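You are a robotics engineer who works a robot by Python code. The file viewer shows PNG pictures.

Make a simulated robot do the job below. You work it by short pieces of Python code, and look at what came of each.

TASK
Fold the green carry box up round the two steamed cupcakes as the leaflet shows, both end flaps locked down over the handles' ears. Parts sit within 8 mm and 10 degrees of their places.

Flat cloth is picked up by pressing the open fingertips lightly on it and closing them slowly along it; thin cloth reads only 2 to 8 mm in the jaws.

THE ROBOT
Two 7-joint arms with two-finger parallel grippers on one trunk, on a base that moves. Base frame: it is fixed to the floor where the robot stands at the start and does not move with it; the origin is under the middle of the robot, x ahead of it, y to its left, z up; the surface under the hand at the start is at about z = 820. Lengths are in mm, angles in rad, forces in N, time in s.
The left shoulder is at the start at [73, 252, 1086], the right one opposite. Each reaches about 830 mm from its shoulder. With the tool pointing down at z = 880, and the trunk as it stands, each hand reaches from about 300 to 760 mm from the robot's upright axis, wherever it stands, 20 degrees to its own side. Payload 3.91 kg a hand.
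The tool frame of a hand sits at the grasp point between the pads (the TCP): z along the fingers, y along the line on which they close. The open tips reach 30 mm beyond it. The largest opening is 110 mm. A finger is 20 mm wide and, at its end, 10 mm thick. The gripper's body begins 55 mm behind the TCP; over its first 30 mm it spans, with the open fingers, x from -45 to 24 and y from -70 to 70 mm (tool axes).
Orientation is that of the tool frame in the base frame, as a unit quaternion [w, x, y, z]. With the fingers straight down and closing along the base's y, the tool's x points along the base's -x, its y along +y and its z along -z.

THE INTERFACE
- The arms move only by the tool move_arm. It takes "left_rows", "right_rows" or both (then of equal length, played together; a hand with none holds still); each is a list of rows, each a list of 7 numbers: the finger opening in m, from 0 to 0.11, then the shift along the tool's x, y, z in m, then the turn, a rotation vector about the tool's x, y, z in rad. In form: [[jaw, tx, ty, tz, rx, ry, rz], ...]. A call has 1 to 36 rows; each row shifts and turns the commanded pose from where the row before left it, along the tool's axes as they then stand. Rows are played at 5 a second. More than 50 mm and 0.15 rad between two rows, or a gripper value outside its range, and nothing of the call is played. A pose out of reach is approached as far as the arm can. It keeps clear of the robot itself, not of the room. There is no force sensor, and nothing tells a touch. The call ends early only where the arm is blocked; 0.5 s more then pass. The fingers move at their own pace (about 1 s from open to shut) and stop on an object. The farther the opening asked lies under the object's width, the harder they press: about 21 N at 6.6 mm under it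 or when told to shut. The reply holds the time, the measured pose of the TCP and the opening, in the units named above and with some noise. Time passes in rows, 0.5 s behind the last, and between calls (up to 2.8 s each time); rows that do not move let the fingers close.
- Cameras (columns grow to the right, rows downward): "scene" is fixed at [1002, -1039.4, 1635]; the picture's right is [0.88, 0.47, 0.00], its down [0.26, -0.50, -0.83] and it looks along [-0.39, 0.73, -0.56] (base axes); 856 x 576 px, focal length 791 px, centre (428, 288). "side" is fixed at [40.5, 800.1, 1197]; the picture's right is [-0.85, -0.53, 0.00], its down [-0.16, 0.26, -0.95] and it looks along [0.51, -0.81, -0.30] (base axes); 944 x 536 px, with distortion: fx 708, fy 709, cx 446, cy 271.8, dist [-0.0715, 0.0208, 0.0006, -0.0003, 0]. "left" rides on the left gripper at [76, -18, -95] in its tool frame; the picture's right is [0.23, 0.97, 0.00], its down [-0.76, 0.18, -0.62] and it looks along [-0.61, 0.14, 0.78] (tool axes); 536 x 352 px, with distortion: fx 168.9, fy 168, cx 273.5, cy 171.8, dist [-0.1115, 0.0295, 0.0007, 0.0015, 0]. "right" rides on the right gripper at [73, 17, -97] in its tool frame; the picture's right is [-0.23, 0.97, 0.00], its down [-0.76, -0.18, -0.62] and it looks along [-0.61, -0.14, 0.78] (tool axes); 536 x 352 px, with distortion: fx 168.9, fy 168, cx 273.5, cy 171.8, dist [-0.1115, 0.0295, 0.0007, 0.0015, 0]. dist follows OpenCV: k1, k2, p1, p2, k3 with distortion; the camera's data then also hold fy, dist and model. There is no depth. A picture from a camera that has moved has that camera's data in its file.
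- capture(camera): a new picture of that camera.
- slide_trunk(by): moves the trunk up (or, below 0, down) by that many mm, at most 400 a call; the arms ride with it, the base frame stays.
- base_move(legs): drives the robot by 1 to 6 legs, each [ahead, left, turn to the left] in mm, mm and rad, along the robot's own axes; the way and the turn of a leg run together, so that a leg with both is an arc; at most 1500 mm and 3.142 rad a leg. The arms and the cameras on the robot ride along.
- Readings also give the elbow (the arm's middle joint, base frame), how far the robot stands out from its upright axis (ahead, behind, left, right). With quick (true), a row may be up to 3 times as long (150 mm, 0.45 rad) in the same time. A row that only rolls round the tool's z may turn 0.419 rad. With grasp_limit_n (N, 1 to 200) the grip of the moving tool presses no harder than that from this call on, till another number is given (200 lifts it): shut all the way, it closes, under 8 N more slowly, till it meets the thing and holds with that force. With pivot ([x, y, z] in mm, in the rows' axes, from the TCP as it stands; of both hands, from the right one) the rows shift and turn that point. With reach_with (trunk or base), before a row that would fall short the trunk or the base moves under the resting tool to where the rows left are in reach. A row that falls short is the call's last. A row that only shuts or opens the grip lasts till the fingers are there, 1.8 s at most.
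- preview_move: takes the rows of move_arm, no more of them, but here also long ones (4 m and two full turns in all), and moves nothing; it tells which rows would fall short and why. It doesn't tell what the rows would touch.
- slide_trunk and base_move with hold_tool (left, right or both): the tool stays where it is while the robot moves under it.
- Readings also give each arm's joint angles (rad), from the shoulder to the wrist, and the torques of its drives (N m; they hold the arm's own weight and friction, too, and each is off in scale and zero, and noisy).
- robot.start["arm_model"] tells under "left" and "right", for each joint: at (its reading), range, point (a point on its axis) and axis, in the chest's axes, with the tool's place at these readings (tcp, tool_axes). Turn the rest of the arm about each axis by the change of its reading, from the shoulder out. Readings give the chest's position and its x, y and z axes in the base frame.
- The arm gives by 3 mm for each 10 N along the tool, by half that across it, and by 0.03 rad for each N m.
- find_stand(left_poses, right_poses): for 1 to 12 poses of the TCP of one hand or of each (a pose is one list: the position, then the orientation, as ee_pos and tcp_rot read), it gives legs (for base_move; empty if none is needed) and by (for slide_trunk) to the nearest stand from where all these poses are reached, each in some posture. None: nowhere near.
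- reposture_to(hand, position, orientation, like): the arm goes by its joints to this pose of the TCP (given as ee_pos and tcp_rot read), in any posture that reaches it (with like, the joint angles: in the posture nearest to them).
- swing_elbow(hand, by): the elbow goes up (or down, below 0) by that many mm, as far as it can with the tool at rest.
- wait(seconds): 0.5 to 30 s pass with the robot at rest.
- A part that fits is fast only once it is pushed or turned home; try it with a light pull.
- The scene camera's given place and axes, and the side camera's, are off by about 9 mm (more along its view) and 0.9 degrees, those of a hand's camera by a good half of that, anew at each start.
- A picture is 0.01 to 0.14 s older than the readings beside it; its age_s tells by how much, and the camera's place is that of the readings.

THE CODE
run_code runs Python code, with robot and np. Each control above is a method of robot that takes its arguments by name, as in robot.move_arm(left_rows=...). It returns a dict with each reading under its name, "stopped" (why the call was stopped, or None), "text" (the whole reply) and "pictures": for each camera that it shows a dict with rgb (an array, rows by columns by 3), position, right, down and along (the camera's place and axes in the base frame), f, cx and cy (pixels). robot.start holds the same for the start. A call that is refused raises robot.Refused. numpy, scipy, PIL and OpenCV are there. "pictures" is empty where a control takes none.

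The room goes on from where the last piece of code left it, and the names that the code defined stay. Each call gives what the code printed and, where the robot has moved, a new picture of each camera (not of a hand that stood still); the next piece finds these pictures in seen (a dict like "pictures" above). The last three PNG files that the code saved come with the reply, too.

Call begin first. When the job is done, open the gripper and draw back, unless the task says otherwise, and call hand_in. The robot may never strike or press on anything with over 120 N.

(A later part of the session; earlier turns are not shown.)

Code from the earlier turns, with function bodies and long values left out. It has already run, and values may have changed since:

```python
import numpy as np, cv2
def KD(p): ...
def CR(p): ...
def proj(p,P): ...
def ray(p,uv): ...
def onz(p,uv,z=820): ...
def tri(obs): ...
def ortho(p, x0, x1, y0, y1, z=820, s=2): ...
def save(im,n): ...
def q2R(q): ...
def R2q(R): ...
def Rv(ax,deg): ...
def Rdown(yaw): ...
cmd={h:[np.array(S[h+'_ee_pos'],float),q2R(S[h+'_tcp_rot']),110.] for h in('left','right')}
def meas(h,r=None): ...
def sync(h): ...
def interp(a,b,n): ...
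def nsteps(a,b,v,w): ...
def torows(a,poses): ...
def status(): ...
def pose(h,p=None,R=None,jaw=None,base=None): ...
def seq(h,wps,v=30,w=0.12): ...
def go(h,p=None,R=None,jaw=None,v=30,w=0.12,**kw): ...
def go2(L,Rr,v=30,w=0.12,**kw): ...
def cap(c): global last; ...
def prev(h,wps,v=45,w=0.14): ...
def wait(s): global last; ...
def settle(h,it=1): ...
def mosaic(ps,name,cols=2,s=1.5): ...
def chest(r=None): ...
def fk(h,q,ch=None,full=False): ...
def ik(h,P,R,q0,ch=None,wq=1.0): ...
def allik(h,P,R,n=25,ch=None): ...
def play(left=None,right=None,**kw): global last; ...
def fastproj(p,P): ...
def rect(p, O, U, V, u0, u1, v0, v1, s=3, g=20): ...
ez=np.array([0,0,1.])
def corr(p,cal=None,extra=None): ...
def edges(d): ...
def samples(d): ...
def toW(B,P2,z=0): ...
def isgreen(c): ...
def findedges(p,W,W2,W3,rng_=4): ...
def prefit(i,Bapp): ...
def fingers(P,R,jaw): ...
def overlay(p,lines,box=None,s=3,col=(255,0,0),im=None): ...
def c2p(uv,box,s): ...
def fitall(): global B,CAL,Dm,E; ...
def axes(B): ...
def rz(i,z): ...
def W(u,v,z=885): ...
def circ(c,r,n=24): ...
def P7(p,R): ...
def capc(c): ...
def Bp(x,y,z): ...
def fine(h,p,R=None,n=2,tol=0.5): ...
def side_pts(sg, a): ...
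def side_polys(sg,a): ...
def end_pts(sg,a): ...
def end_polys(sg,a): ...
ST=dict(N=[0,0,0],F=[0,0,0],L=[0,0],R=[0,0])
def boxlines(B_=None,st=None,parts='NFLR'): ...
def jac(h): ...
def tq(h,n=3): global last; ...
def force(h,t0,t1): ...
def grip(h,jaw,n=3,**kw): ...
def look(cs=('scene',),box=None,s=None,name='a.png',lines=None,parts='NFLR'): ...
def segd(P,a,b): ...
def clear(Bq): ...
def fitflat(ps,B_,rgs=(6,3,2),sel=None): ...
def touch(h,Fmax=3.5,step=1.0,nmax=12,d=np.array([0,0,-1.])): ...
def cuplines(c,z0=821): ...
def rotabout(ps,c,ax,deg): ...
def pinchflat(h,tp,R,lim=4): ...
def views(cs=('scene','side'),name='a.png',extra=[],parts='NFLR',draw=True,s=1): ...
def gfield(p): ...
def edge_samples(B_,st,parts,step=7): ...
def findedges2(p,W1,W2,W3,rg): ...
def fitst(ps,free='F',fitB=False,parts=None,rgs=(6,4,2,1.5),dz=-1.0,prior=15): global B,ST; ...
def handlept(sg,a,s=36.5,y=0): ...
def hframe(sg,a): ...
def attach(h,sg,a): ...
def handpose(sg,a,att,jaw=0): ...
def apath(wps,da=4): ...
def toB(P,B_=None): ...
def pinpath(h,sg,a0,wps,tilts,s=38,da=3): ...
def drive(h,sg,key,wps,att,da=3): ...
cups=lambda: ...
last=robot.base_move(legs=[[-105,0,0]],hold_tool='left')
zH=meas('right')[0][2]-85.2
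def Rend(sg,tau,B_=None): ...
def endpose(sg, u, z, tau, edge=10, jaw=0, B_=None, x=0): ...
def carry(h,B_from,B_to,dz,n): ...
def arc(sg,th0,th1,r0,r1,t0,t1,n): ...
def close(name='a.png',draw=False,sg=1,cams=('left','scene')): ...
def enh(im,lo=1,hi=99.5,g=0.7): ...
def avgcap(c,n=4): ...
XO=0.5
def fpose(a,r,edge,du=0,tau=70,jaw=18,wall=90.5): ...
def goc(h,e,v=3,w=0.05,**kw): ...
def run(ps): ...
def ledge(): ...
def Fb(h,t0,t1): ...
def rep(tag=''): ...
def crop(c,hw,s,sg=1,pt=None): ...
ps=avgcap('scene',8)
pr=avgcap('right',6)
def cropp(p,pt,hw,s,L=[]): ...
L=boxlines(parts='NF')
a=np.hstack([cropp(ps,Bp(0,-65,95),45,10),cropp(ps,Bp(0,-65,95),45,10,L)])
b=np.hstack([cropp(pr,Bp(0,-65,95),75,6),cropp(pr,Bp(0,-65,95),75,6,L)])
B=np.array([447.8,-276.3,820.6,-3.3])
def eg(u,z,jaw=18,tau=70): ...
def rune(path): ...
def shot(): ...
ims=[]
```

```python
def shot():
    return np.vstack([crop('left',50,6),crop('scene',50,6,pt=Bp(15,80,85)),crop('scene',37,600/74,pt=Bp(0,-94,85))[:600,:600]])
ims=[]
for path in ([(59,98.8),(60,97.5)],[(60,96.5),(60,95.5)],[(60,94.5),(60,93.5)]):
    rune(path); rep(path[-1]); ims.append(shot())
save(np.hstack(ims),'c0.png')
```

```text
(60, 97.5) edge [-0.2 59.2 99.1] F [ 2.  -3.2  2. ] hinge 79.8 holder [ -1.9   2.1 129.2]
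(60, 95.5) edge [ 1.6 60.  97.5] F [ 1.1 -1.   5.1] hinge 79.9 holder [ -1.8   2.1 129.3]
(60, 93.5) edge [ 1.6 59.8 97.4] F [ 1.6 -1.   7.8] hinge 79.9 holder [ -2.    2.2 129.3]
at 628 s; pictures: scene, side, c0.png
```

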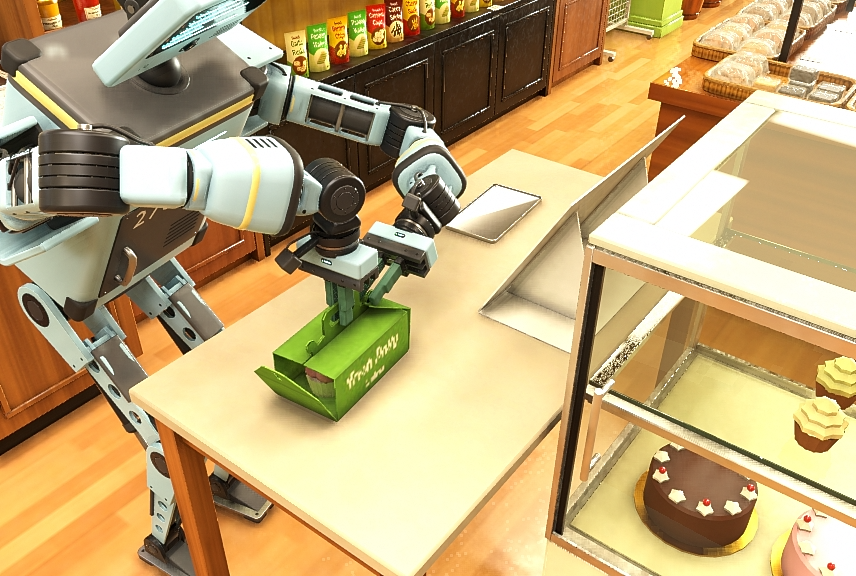

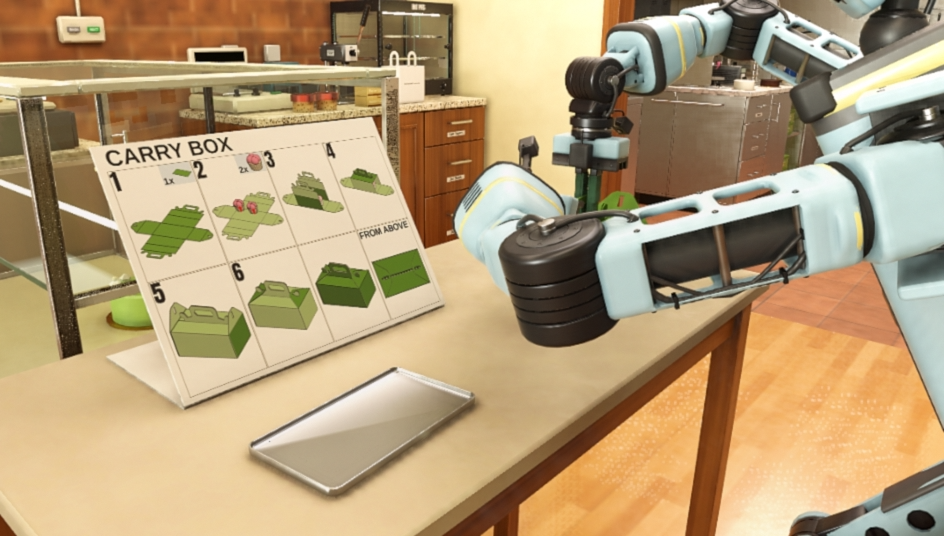

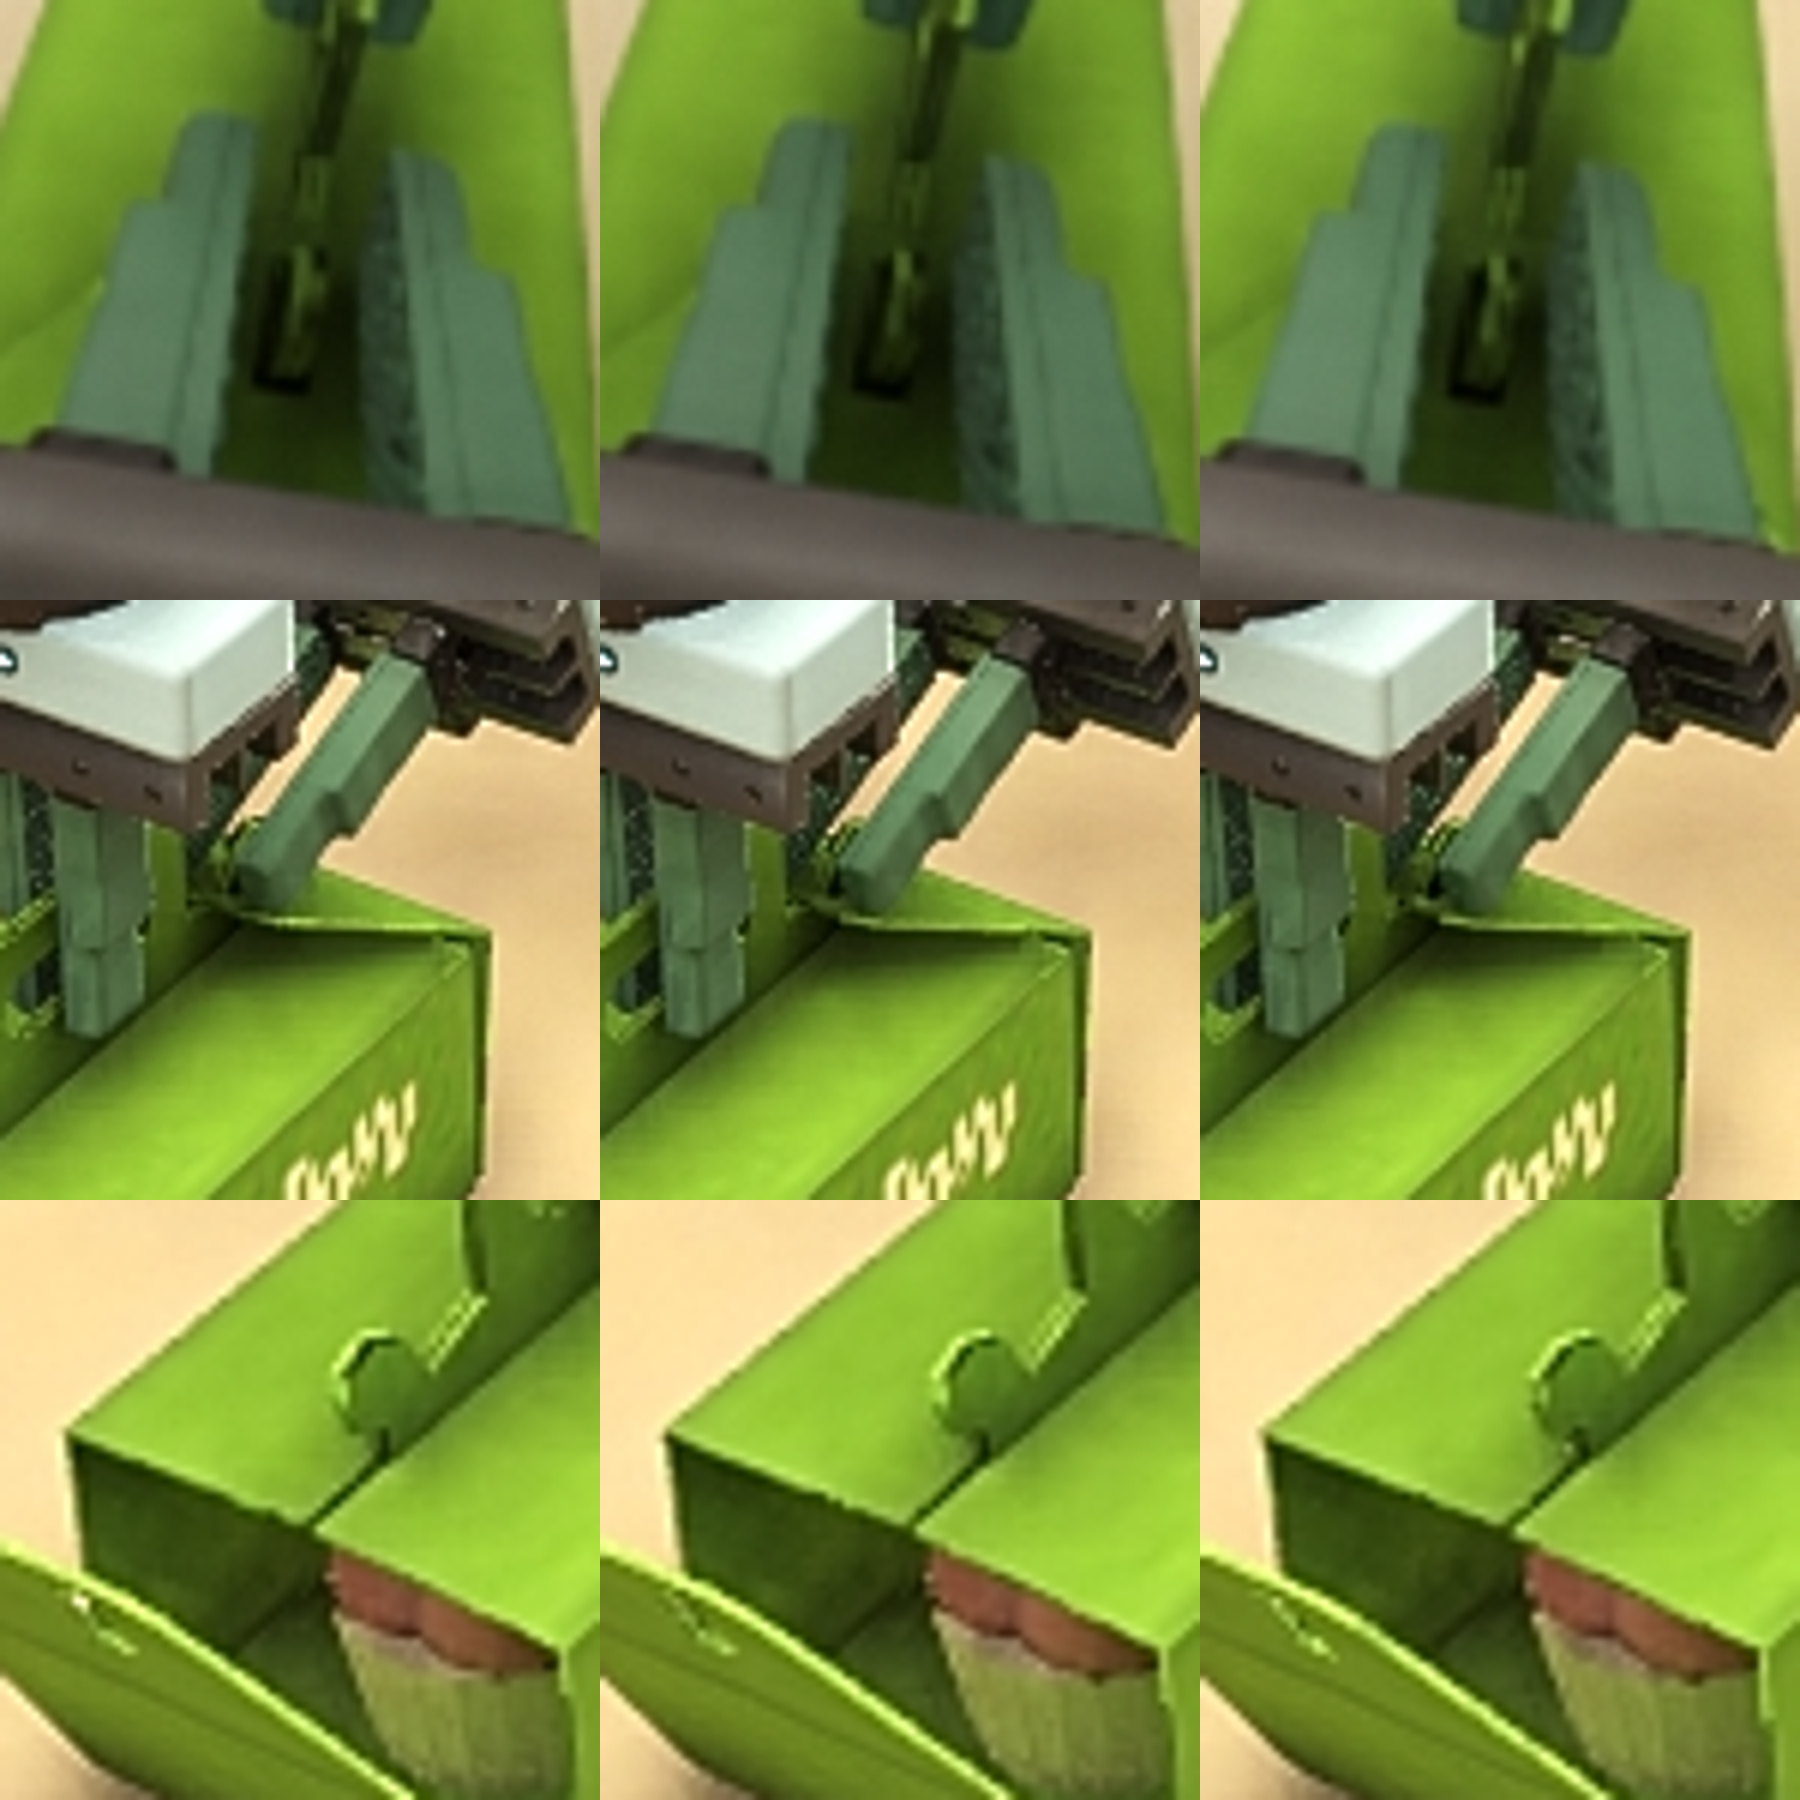

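```python
rune([(60,95.5),(60,97.5)]); rep('ease')
import linecache
ks=[k for k in linecache.cache if k.startswith('code')]
print(ks)
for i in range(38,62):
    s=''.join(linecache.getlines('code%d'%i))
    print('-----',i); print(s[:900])
```

```text
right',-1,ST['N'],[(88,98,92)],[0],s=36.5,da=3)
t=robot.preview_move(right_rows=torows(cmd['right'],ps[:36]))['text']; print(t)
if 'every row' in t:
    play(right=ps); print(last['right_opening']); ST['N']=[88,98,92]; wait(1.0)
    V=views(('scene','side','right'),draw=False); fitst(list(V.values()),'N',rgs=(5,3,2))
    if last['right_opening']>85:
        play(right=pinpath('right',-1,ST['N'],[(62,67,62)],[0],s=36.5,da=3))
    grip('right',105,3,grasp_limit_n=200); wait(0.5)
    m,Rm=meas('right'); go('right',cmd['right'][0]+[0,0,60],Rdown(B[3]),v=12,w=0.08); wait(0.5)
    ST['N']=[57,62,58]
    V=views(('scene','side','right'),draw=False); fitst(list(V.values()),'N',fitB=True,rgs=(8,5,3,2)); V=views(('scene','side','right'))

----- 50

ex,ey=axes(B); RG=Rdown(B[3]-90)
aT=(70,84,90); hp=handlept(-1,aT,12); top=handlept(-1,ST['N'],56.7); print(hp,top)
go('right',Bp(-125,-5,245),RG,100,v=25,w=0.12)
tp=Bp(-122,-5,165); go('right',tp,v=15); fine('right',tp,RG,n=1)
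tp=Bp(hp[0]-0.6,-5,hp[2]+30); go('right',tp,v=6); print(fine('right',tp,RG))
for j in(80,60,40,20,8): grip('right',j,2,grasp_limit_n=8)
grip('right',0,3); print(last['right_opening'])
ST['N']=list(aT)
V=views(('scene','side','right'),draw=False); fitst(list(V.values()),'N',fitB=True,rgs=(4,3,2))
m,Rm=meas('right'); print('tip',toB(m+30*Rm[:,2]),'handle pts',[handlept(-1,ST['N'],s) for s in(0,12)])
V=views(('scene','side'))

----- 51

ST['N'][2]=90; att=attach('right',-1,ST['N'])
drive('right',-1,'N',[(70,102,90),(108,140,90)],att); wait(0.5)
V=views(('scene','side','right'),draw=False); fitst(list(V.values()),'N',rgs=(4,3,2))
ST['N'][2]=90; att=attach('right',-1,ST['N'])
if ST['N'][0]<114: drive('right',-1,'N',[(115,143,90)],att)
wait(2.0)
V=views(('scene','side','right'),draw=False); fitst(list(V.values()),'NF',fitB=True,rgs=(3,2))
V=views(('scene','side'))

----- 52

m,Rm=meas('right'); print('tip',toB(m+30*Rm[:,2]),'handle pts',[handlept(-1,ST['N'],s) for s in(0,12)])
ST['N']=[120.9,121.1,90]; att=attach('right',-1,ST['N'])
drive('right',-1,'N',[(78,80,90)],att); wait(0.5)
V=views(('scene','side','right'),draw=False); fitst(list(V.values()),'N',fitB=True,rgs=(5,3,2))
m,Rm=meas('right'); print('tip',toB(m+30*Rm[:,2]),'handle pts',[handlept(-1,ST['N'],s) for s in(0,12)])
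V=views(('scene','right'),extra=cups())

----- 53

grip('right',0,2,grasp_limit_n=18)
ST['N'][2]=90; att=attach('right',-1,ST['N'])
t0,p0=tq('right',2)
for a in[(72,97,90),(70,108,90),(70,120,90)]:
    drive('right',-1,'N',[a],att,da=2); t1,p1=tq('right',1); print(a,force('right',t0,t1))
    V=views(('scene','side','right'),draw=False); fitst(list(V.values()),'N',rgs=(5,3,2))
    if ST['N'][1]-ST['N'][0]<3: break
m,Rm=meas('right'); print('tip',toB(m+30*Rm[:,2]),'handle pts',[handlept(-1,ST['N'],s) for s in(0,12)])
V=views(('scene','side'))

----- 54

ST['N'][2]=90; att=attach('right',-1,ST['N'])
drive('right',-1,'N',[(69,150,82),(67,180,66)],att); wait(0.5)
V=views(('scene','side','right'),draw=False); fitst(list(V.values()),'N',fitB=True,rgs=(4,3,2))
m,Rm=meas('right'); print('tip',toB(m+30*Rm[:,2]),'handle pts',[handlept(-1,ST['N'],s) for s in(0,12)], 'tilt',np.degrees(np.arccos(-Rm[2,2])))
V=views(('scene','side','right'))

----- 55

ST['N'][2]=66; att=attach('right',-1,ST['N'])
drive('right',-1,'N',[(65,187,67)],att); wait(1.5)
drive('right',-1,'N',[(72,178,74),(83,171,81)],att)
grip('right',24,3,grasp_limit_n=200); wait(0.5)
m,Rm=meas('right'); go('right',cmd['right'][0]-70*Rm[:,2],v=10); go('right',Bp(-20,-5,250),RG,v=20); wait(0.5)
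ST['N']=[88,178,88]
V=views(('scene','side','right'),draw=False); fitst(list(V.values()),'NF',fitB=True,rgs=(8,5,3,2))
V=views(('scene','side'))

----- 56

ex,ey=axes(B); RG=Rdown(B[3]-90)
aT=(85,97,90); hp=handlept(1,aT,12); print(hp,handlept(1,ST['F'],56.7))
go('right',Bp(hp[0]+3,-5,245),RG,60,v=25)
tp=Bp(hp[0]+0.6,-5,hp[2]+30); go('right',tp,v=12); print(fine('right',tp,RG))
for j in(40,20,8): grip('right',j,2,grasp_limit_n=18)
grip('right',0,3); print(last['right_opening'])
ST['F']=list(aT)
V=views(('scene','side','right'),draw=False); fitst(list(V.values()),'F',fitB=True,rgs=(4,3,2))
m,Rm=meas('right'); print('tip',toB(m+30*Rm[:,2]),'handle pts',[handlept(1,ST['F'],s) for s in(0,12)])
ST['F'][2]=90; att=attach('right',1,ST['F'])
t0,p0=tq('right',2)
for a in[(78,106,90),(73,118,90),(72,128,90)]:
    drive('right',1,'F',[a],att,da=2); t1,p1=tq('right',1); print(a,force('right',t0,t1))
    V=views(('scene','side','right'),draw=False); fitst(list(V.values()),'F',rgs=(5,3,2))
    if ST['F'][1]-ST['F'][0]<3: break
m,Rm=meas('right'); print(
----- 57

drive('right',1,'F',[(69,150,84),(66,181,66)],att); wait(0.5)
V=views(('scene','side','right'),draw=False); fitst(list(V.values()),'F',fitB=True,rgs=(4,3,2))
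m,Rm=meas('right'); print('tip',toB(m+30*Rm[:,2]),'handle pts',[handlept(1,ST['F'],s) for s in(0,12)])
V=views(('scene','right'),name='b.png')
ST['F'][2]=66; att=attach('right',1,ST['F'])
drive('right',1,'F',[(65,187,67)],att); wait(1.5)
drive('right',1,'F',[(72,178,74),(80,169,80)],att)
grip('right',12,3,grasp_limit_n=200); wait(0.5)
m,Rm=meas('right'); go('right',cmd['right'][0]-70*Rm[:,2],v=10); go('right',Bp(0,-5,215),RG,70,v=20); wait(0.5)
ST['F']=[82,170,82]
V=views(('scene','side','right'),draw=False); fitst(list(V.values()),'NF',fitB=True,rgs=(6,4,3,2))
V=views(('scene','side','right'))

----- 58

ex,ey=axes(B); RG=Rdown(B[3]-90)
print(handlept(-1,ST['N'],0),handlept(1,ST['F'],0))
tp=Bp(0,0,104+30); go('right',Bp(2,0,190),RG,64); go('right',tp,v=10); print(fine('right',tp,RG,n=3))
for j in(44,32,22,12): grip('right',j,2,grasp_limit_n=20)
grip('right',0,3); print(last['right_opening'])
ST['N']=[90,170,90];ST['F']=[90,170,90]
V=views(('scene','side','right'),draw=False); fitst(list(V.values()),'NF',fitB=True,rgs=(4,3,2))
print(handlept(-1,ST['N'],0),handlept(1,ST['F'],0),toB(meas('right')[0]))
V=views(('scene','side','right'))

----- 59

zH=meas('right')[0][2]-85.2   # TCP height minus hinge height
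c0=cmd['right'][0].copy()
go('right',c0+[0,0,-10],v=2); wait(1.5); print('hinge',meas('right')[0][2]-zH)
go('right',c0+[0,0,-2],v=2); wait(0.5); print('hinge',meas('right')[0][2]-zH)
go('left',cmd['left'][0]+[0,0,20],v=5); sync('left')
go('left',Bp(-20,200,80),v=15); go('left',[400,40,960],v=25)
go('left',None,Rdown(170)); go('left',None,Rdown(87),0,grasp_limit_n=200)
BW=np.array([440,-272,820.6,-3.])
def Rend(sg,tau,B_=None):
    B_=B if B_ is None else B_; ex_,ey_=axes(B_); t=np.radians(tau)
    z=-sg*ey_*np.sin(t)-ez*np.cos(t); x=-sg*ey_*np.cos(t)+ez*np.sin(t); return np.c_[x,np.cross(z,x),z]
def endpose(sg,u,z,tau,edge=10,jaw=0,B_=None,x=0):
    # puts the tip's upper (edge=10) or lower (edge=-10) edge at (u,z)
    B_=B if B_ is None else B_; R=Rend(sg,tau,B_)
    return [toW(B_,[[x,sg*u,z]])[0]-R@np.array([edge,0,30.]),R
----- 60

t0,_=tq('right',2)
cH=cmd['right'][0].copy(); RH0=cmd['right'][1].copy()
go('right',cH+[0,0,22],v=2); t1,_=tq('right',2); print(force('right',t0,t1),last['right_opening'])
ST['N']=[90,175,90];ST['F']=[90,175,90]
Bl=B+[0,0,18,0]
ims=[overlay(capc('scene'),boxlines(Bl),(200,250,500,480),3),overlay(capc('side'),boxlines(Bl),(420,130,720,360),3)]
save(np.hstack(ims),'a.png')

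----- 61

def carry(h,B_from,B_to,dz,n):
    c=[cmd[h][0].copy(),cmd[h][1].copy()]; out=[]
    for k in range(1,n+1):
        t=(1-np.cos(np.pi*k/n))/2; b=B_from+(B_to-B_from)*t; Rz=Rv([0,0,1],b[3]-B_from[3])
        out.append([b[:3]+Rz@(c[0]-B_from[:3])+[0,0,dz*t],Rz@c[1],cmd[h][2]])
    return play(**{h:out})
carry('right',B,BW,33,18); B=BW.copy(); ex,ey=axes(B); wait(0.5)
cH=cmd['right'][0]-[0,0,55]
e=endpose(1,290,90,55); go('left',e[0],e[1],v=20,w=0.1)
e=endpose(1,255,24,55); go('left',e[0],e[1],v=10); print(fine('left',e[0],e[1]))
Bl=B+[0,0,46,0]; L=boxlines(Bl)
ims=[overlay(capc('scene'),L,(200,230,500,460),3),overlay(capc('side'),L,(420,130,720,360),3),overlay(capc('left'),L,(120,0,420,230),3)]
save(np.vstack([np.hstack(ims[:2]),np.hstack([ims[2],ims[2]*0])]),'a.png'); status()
at 630 s; pictures: scene, side
```

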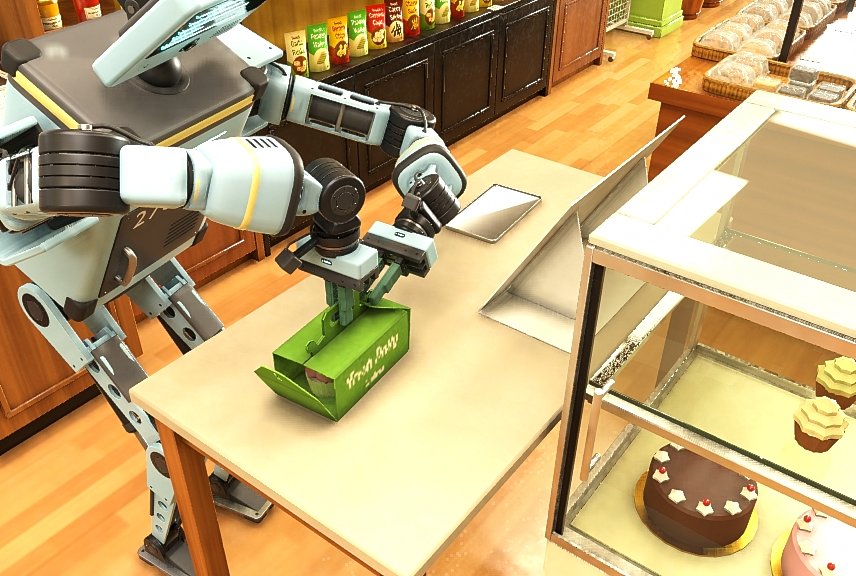

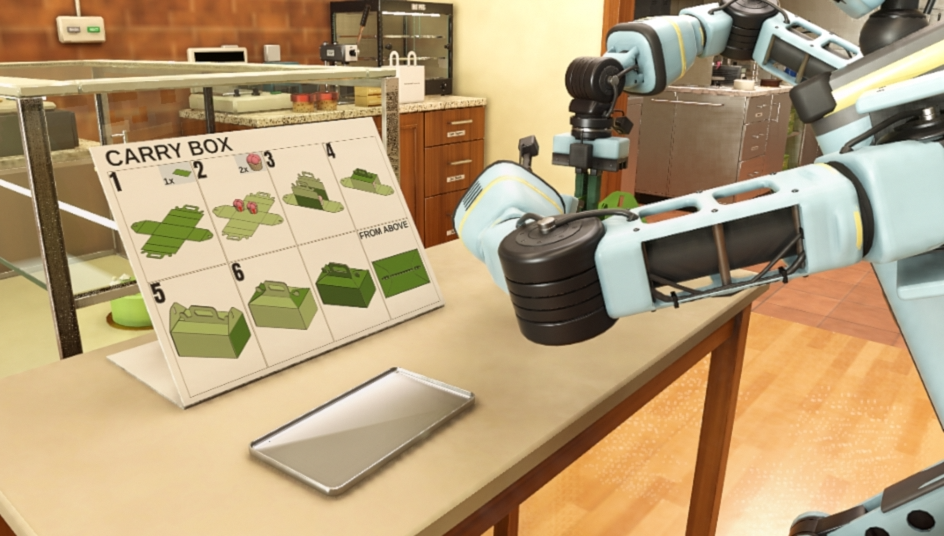

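```python
ims=[]
for path in ([(60,99.5),(60,101)],[(60,103),(60,105)],[(60,107),(60,109)]):
    rune(path); rep(path[-1]); ims.append(shot())
save(np.hstack(ims),'c0.png')
```

```text
(60, 101) edge [  1.2  59.3 101.1] F [ 0.1 -2.7 -0.6] hinge 79.7 holder [ -1.7   2.  129.1]
(60, 105) edge [  1.6  58.9 105.6] F [ 1.  -3.4 -1.5] hinge 79.7 holder [ -1.8   2.1 129.1]
(60, 109) edge [  0.6  58.  108.8] F [ 0.4 -3.1 -0.7] hinge 79.8 holder [ -1.8   2.1 129.2]
at 635 s; pictures: scene, left, side, c0.png
```

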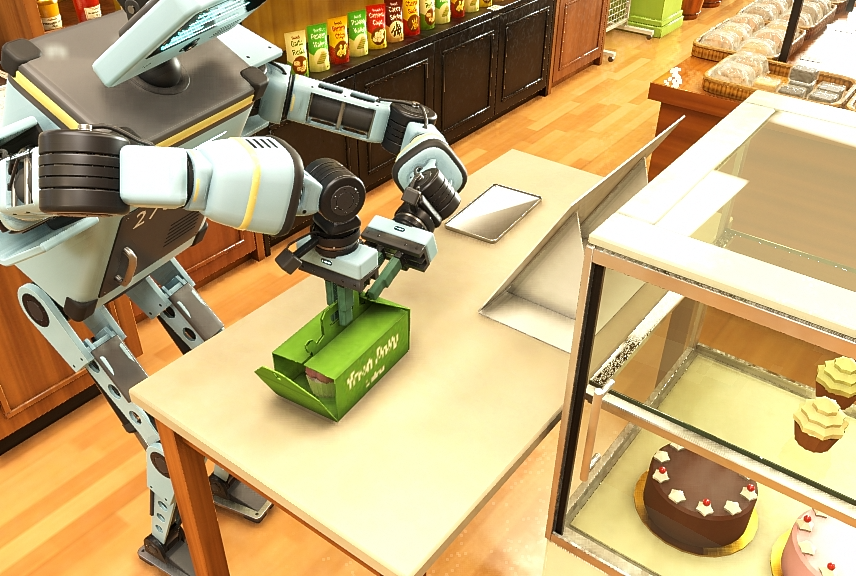

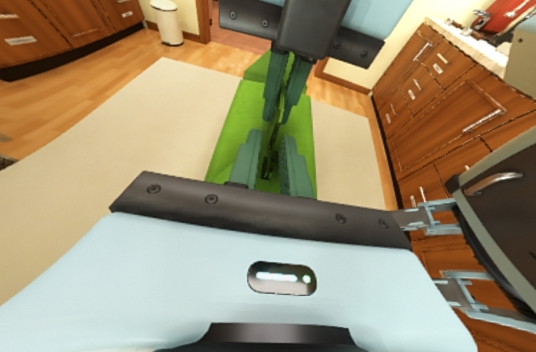

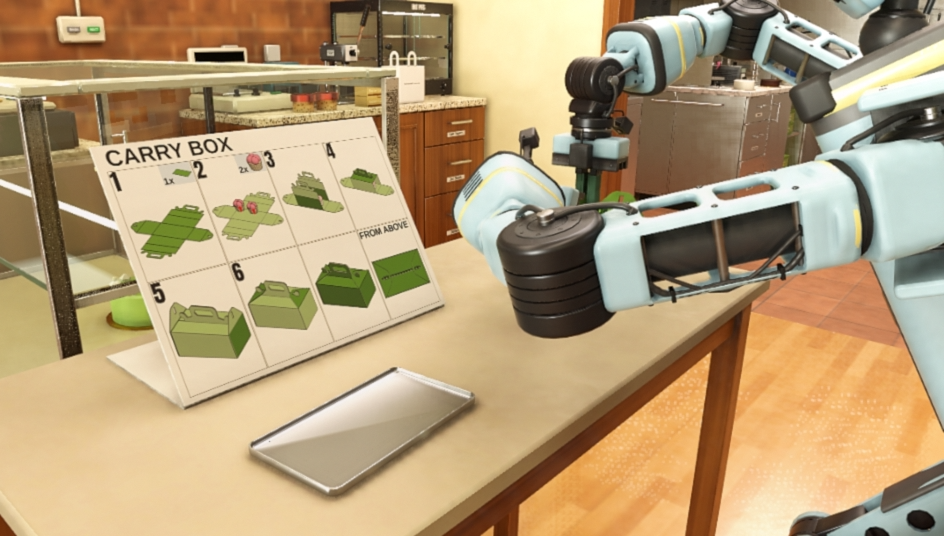

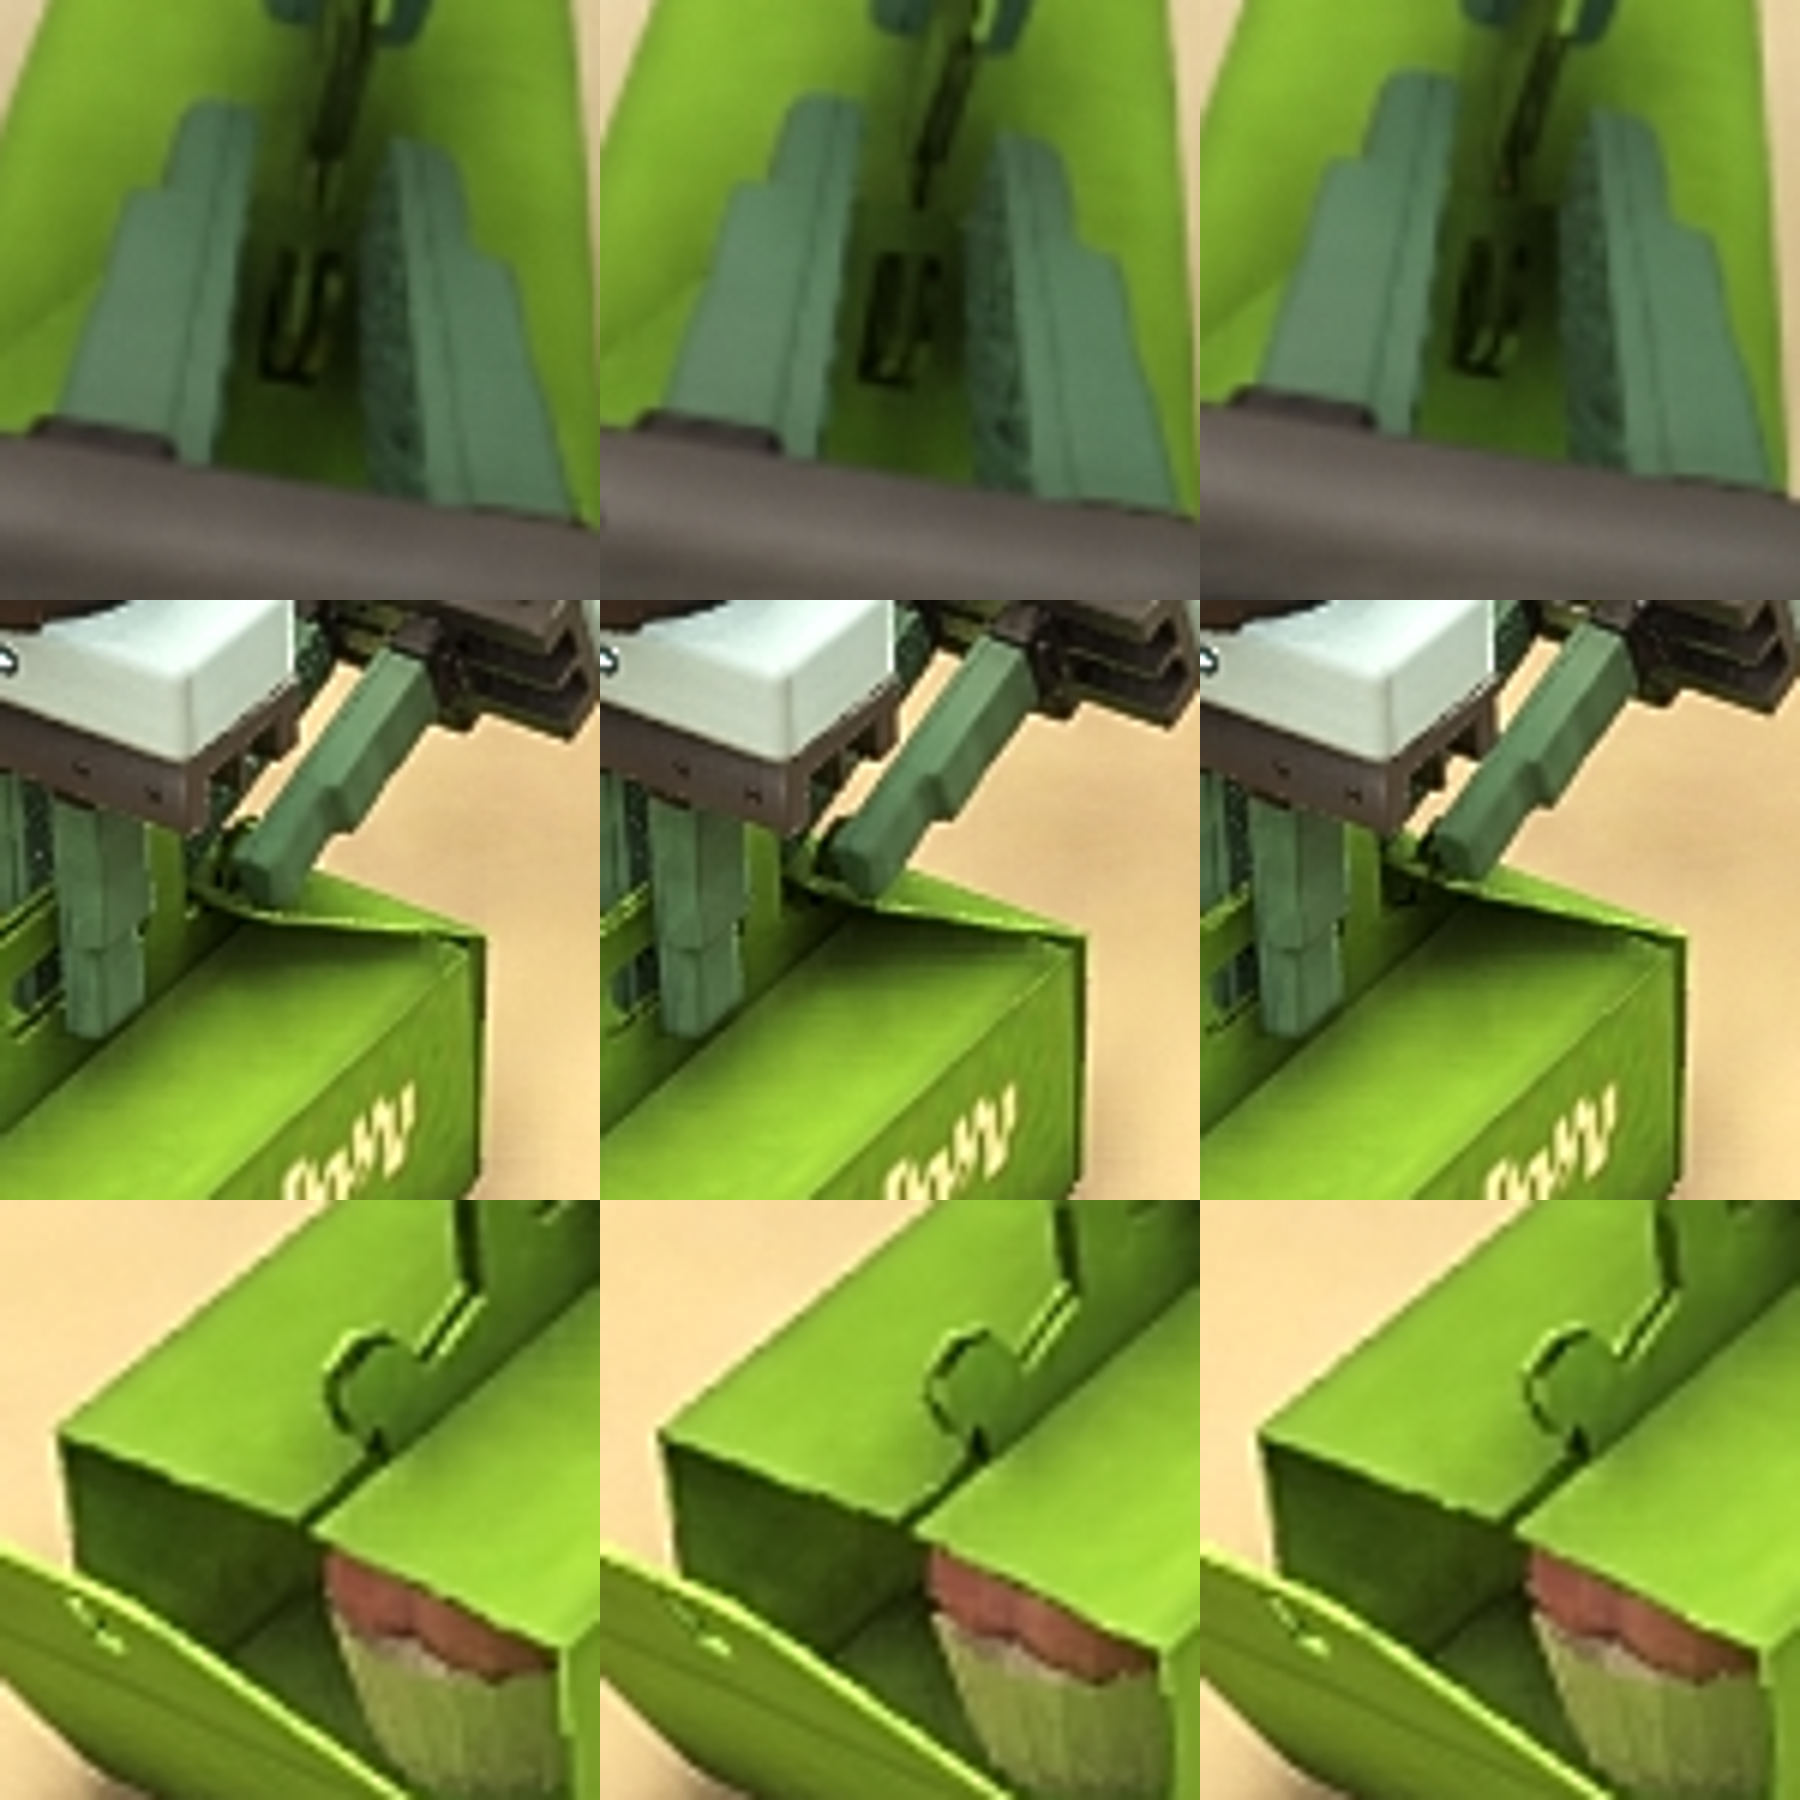

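```python
rune([(61,107),(62,104.5),(63,102.5)])
grip('right',0,4,grasp_limit_n=20); print(last['right_opening'])
tr0,_=tq('right',2)
ims=[shot()]
for dz in (-2.5,-2.5):
    go('right',cmd['right'][0]+[0,0,dz],v=1.3); t1,_=tq('right',2); print('FR',Fb('right',tr0,t1), meas('right')[0]-cmd['right'][0]); rep(dz); ims.append(shot())
save(np.hstack(ims),'c0.png')
```

```text
3.4
FR [-1.9 -1.2  4.4] [-0.1  1.1  0.2]
-2.5 edge [  0.5  62.7 102.7] F [ 1.3 -4.1 -0.9] hinge 79.8 holder [ -1.4   2.4 129.2]
FR [-1.7 -1.7 10.6] [-0.1  1.3  2.5]
-2.5 edge [  0.   63.  103.7] F [ 1.3 -4.3 -1.4] hinge 79.6 holder [ -1.5   2.6 129. ]
at 644 s; pictures: scene, left, side, c0.png
```

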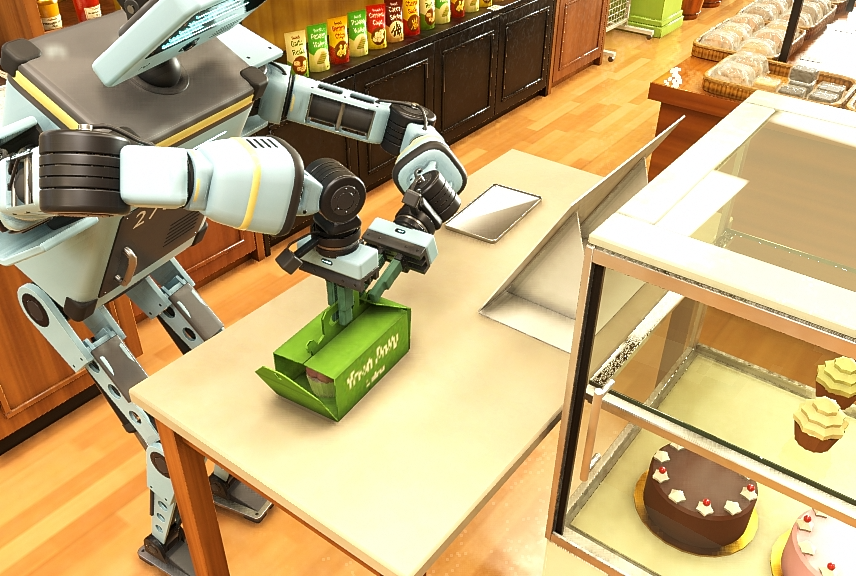

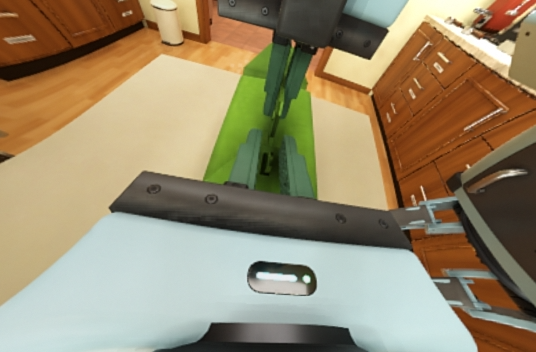

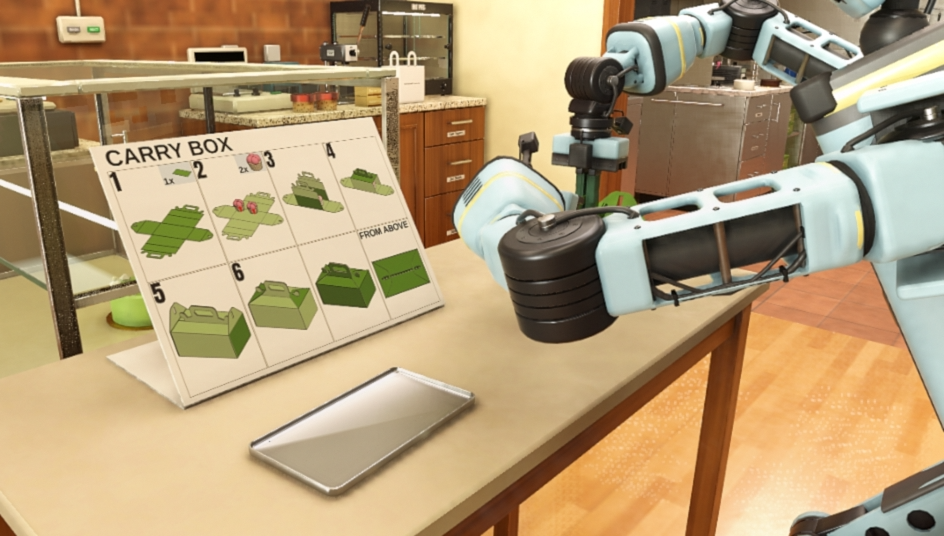

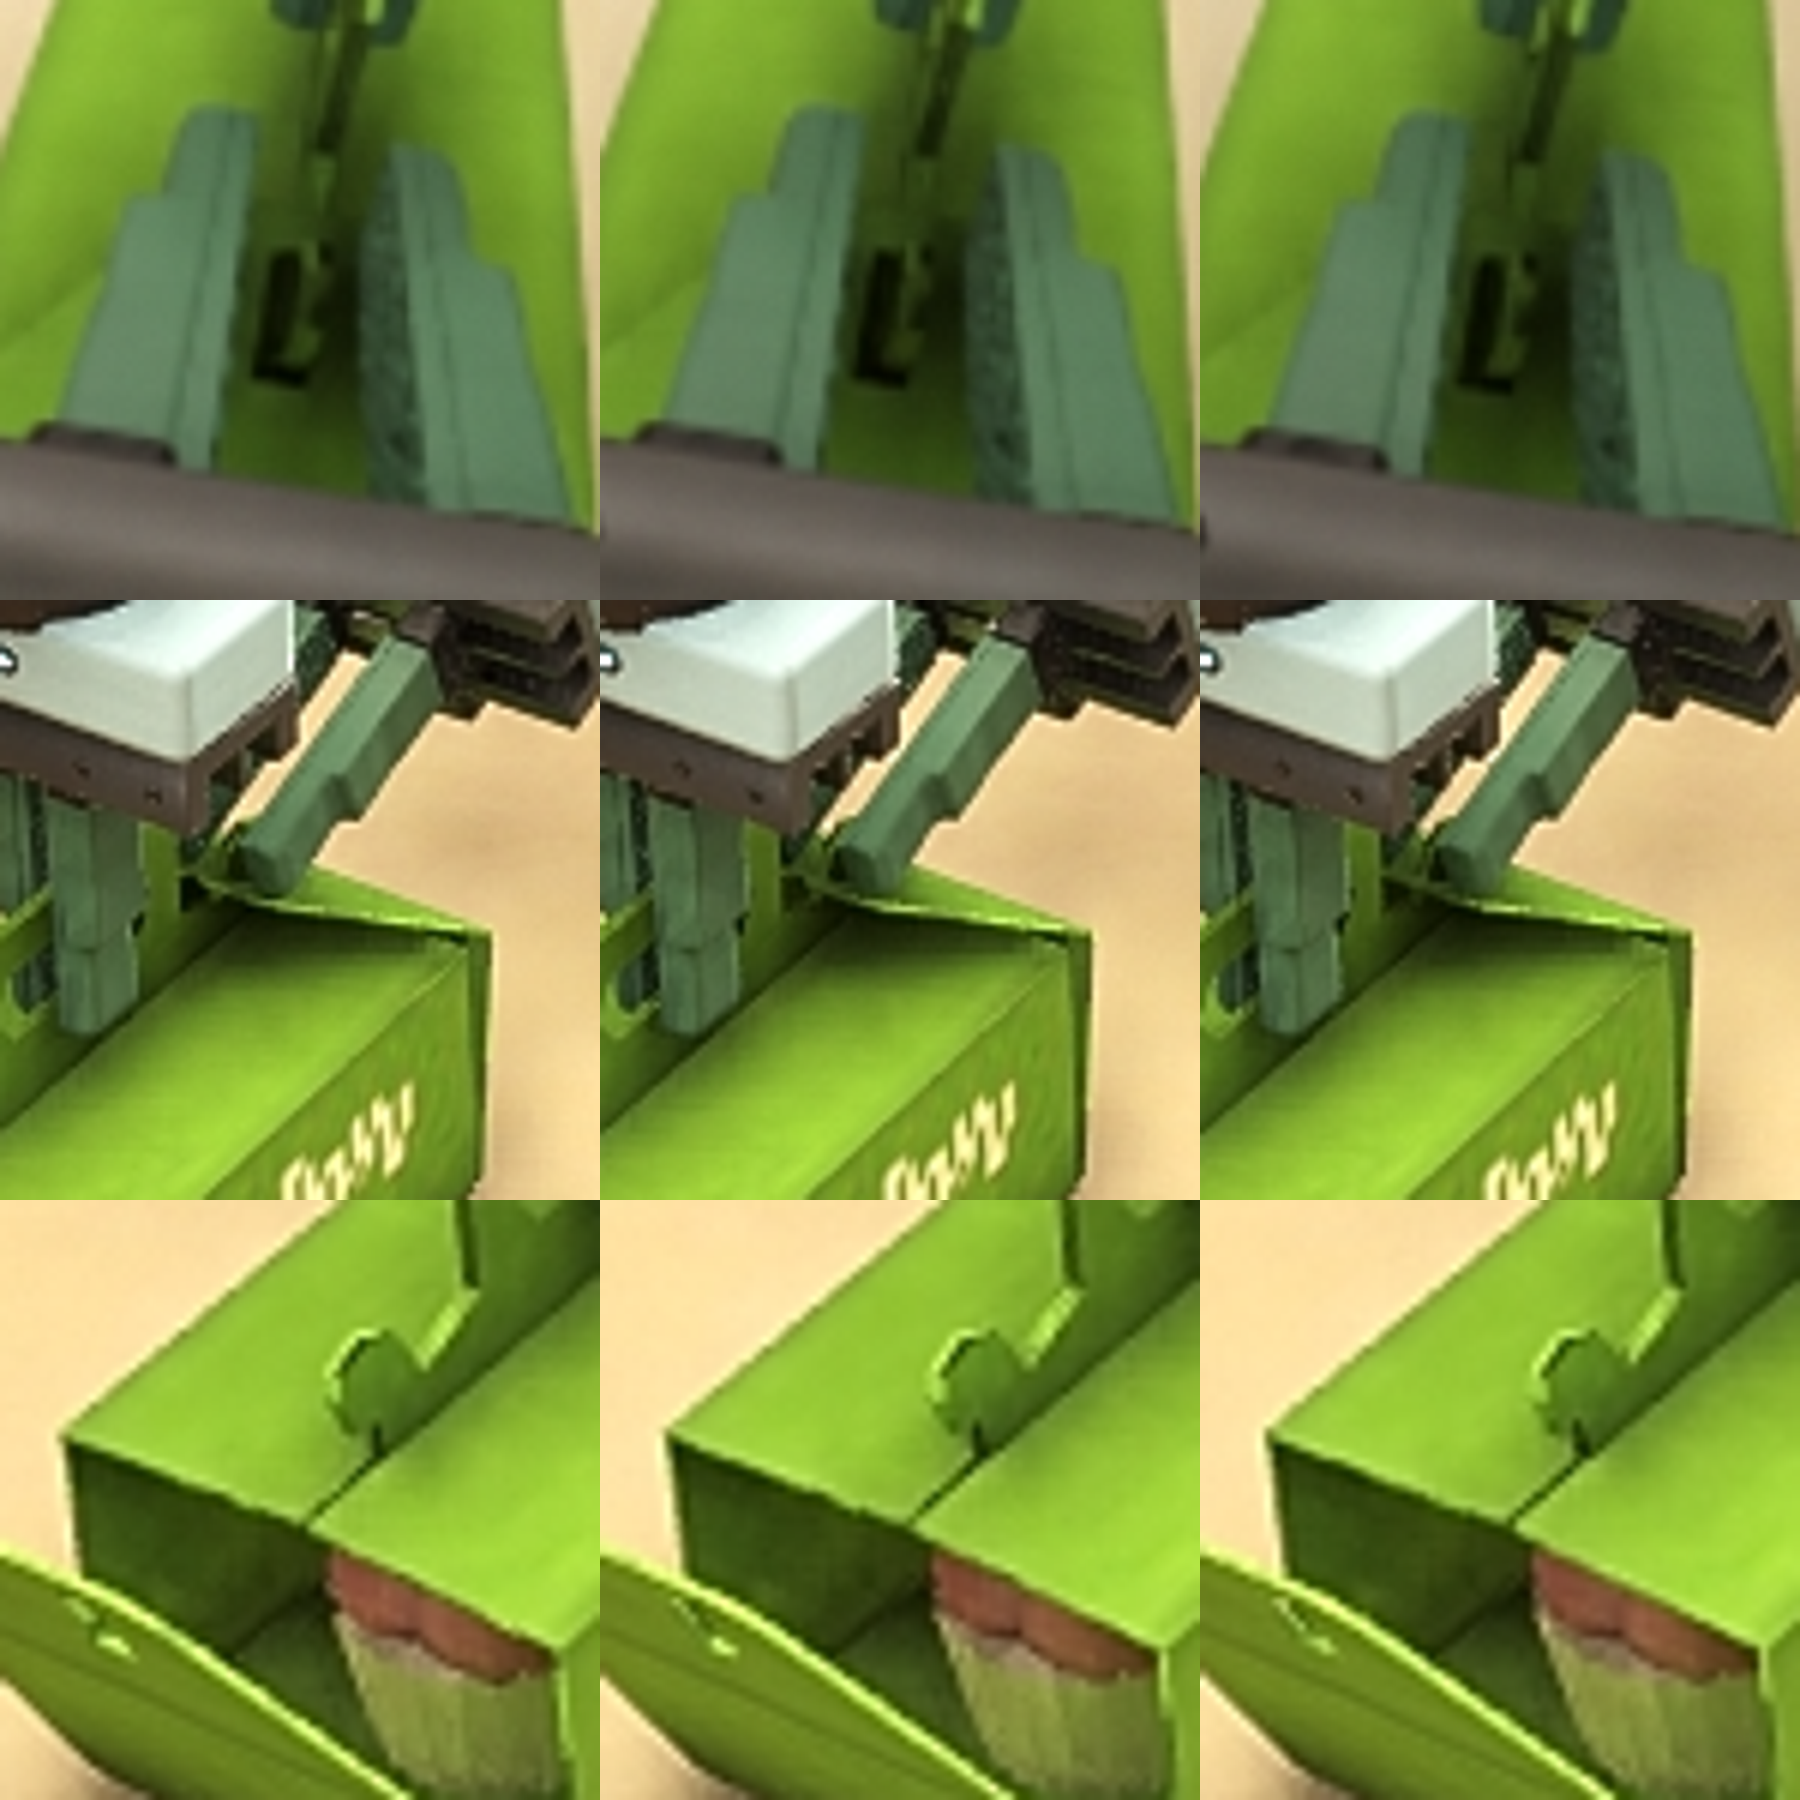

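```python
go('right',cmd['right'][0]+[0,0,5],v=2.5); t1,_=tq('right',1); print('FR',Fb('right',tr0,t1),meas('right')[0][2]-zH)
rune([(63,107),(63.5,111),(65,116),(68,122),(73,128),(82,134),(95,138),(110,140),(130,141),(155,142),(185,143)])
def RV(tau,B_=None):
    B_=B if B_ is None else B_; ex_,ey_=axes(B_); t=np.radians(tau)
    z=-ey_*np.sin(t)-ez*np.cos(t); x=-ex_; return np.c_[x,np.cross(z,x),z]
XV=15.5; JV=48; TV=50
def vpose(u,z,tau=None,jaw=None,x=None):
    tau=TV if tau is None else tau; jaw=JV if jaw is None else jaw; R=RV(tau)
    return [Bp(XV if x is None else x,u,z)-R@np.array([0,-jaw/2,30.]),R,jaw]
def vtips():
    m,Rm=meas('left'); j=last['left_opening']
    return toB(m+Rm@[0,-j/2,30]),toB(m+Rm@[0,j/2,30])
print(prev('left',[vpose(175,135),vpose(135,103),vpose(100,112),vpose(70,105),vpose(64,93)]))
wait(1); V=views(('scene','left'),'v0.png',draw=False); status()
```

```text
FR [-0.7  0.2  0.4] 79.70000000000005
every row is in reach
left pos [459.1 -67.6 984.2] err [-1.9  1.2 -0.4] rot err [0.1 0.1 0. ] jaw 17.9 q [1.78, 0.82, -1.23, 1.65, -0.74, 0.95, -1.14] elbow [231.3, 306.2, 1021.1]
right pos [ 446.6 -273.6  950.1] err [ 0.   1.4 -2. ] rot err [-0.   0.2 -0.1] jaw 3.4 q [2.61, 0.37, -2.11, 1.64, -1.1, 1.23, 2.69] elbow [279.7, -519.9, 1231.2]
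t 648.4 trunk [-352.0, 162.0] base [-76.6, -168.4, -0.001]
at 648 s; pictures: scene, left, side, v0.png
```

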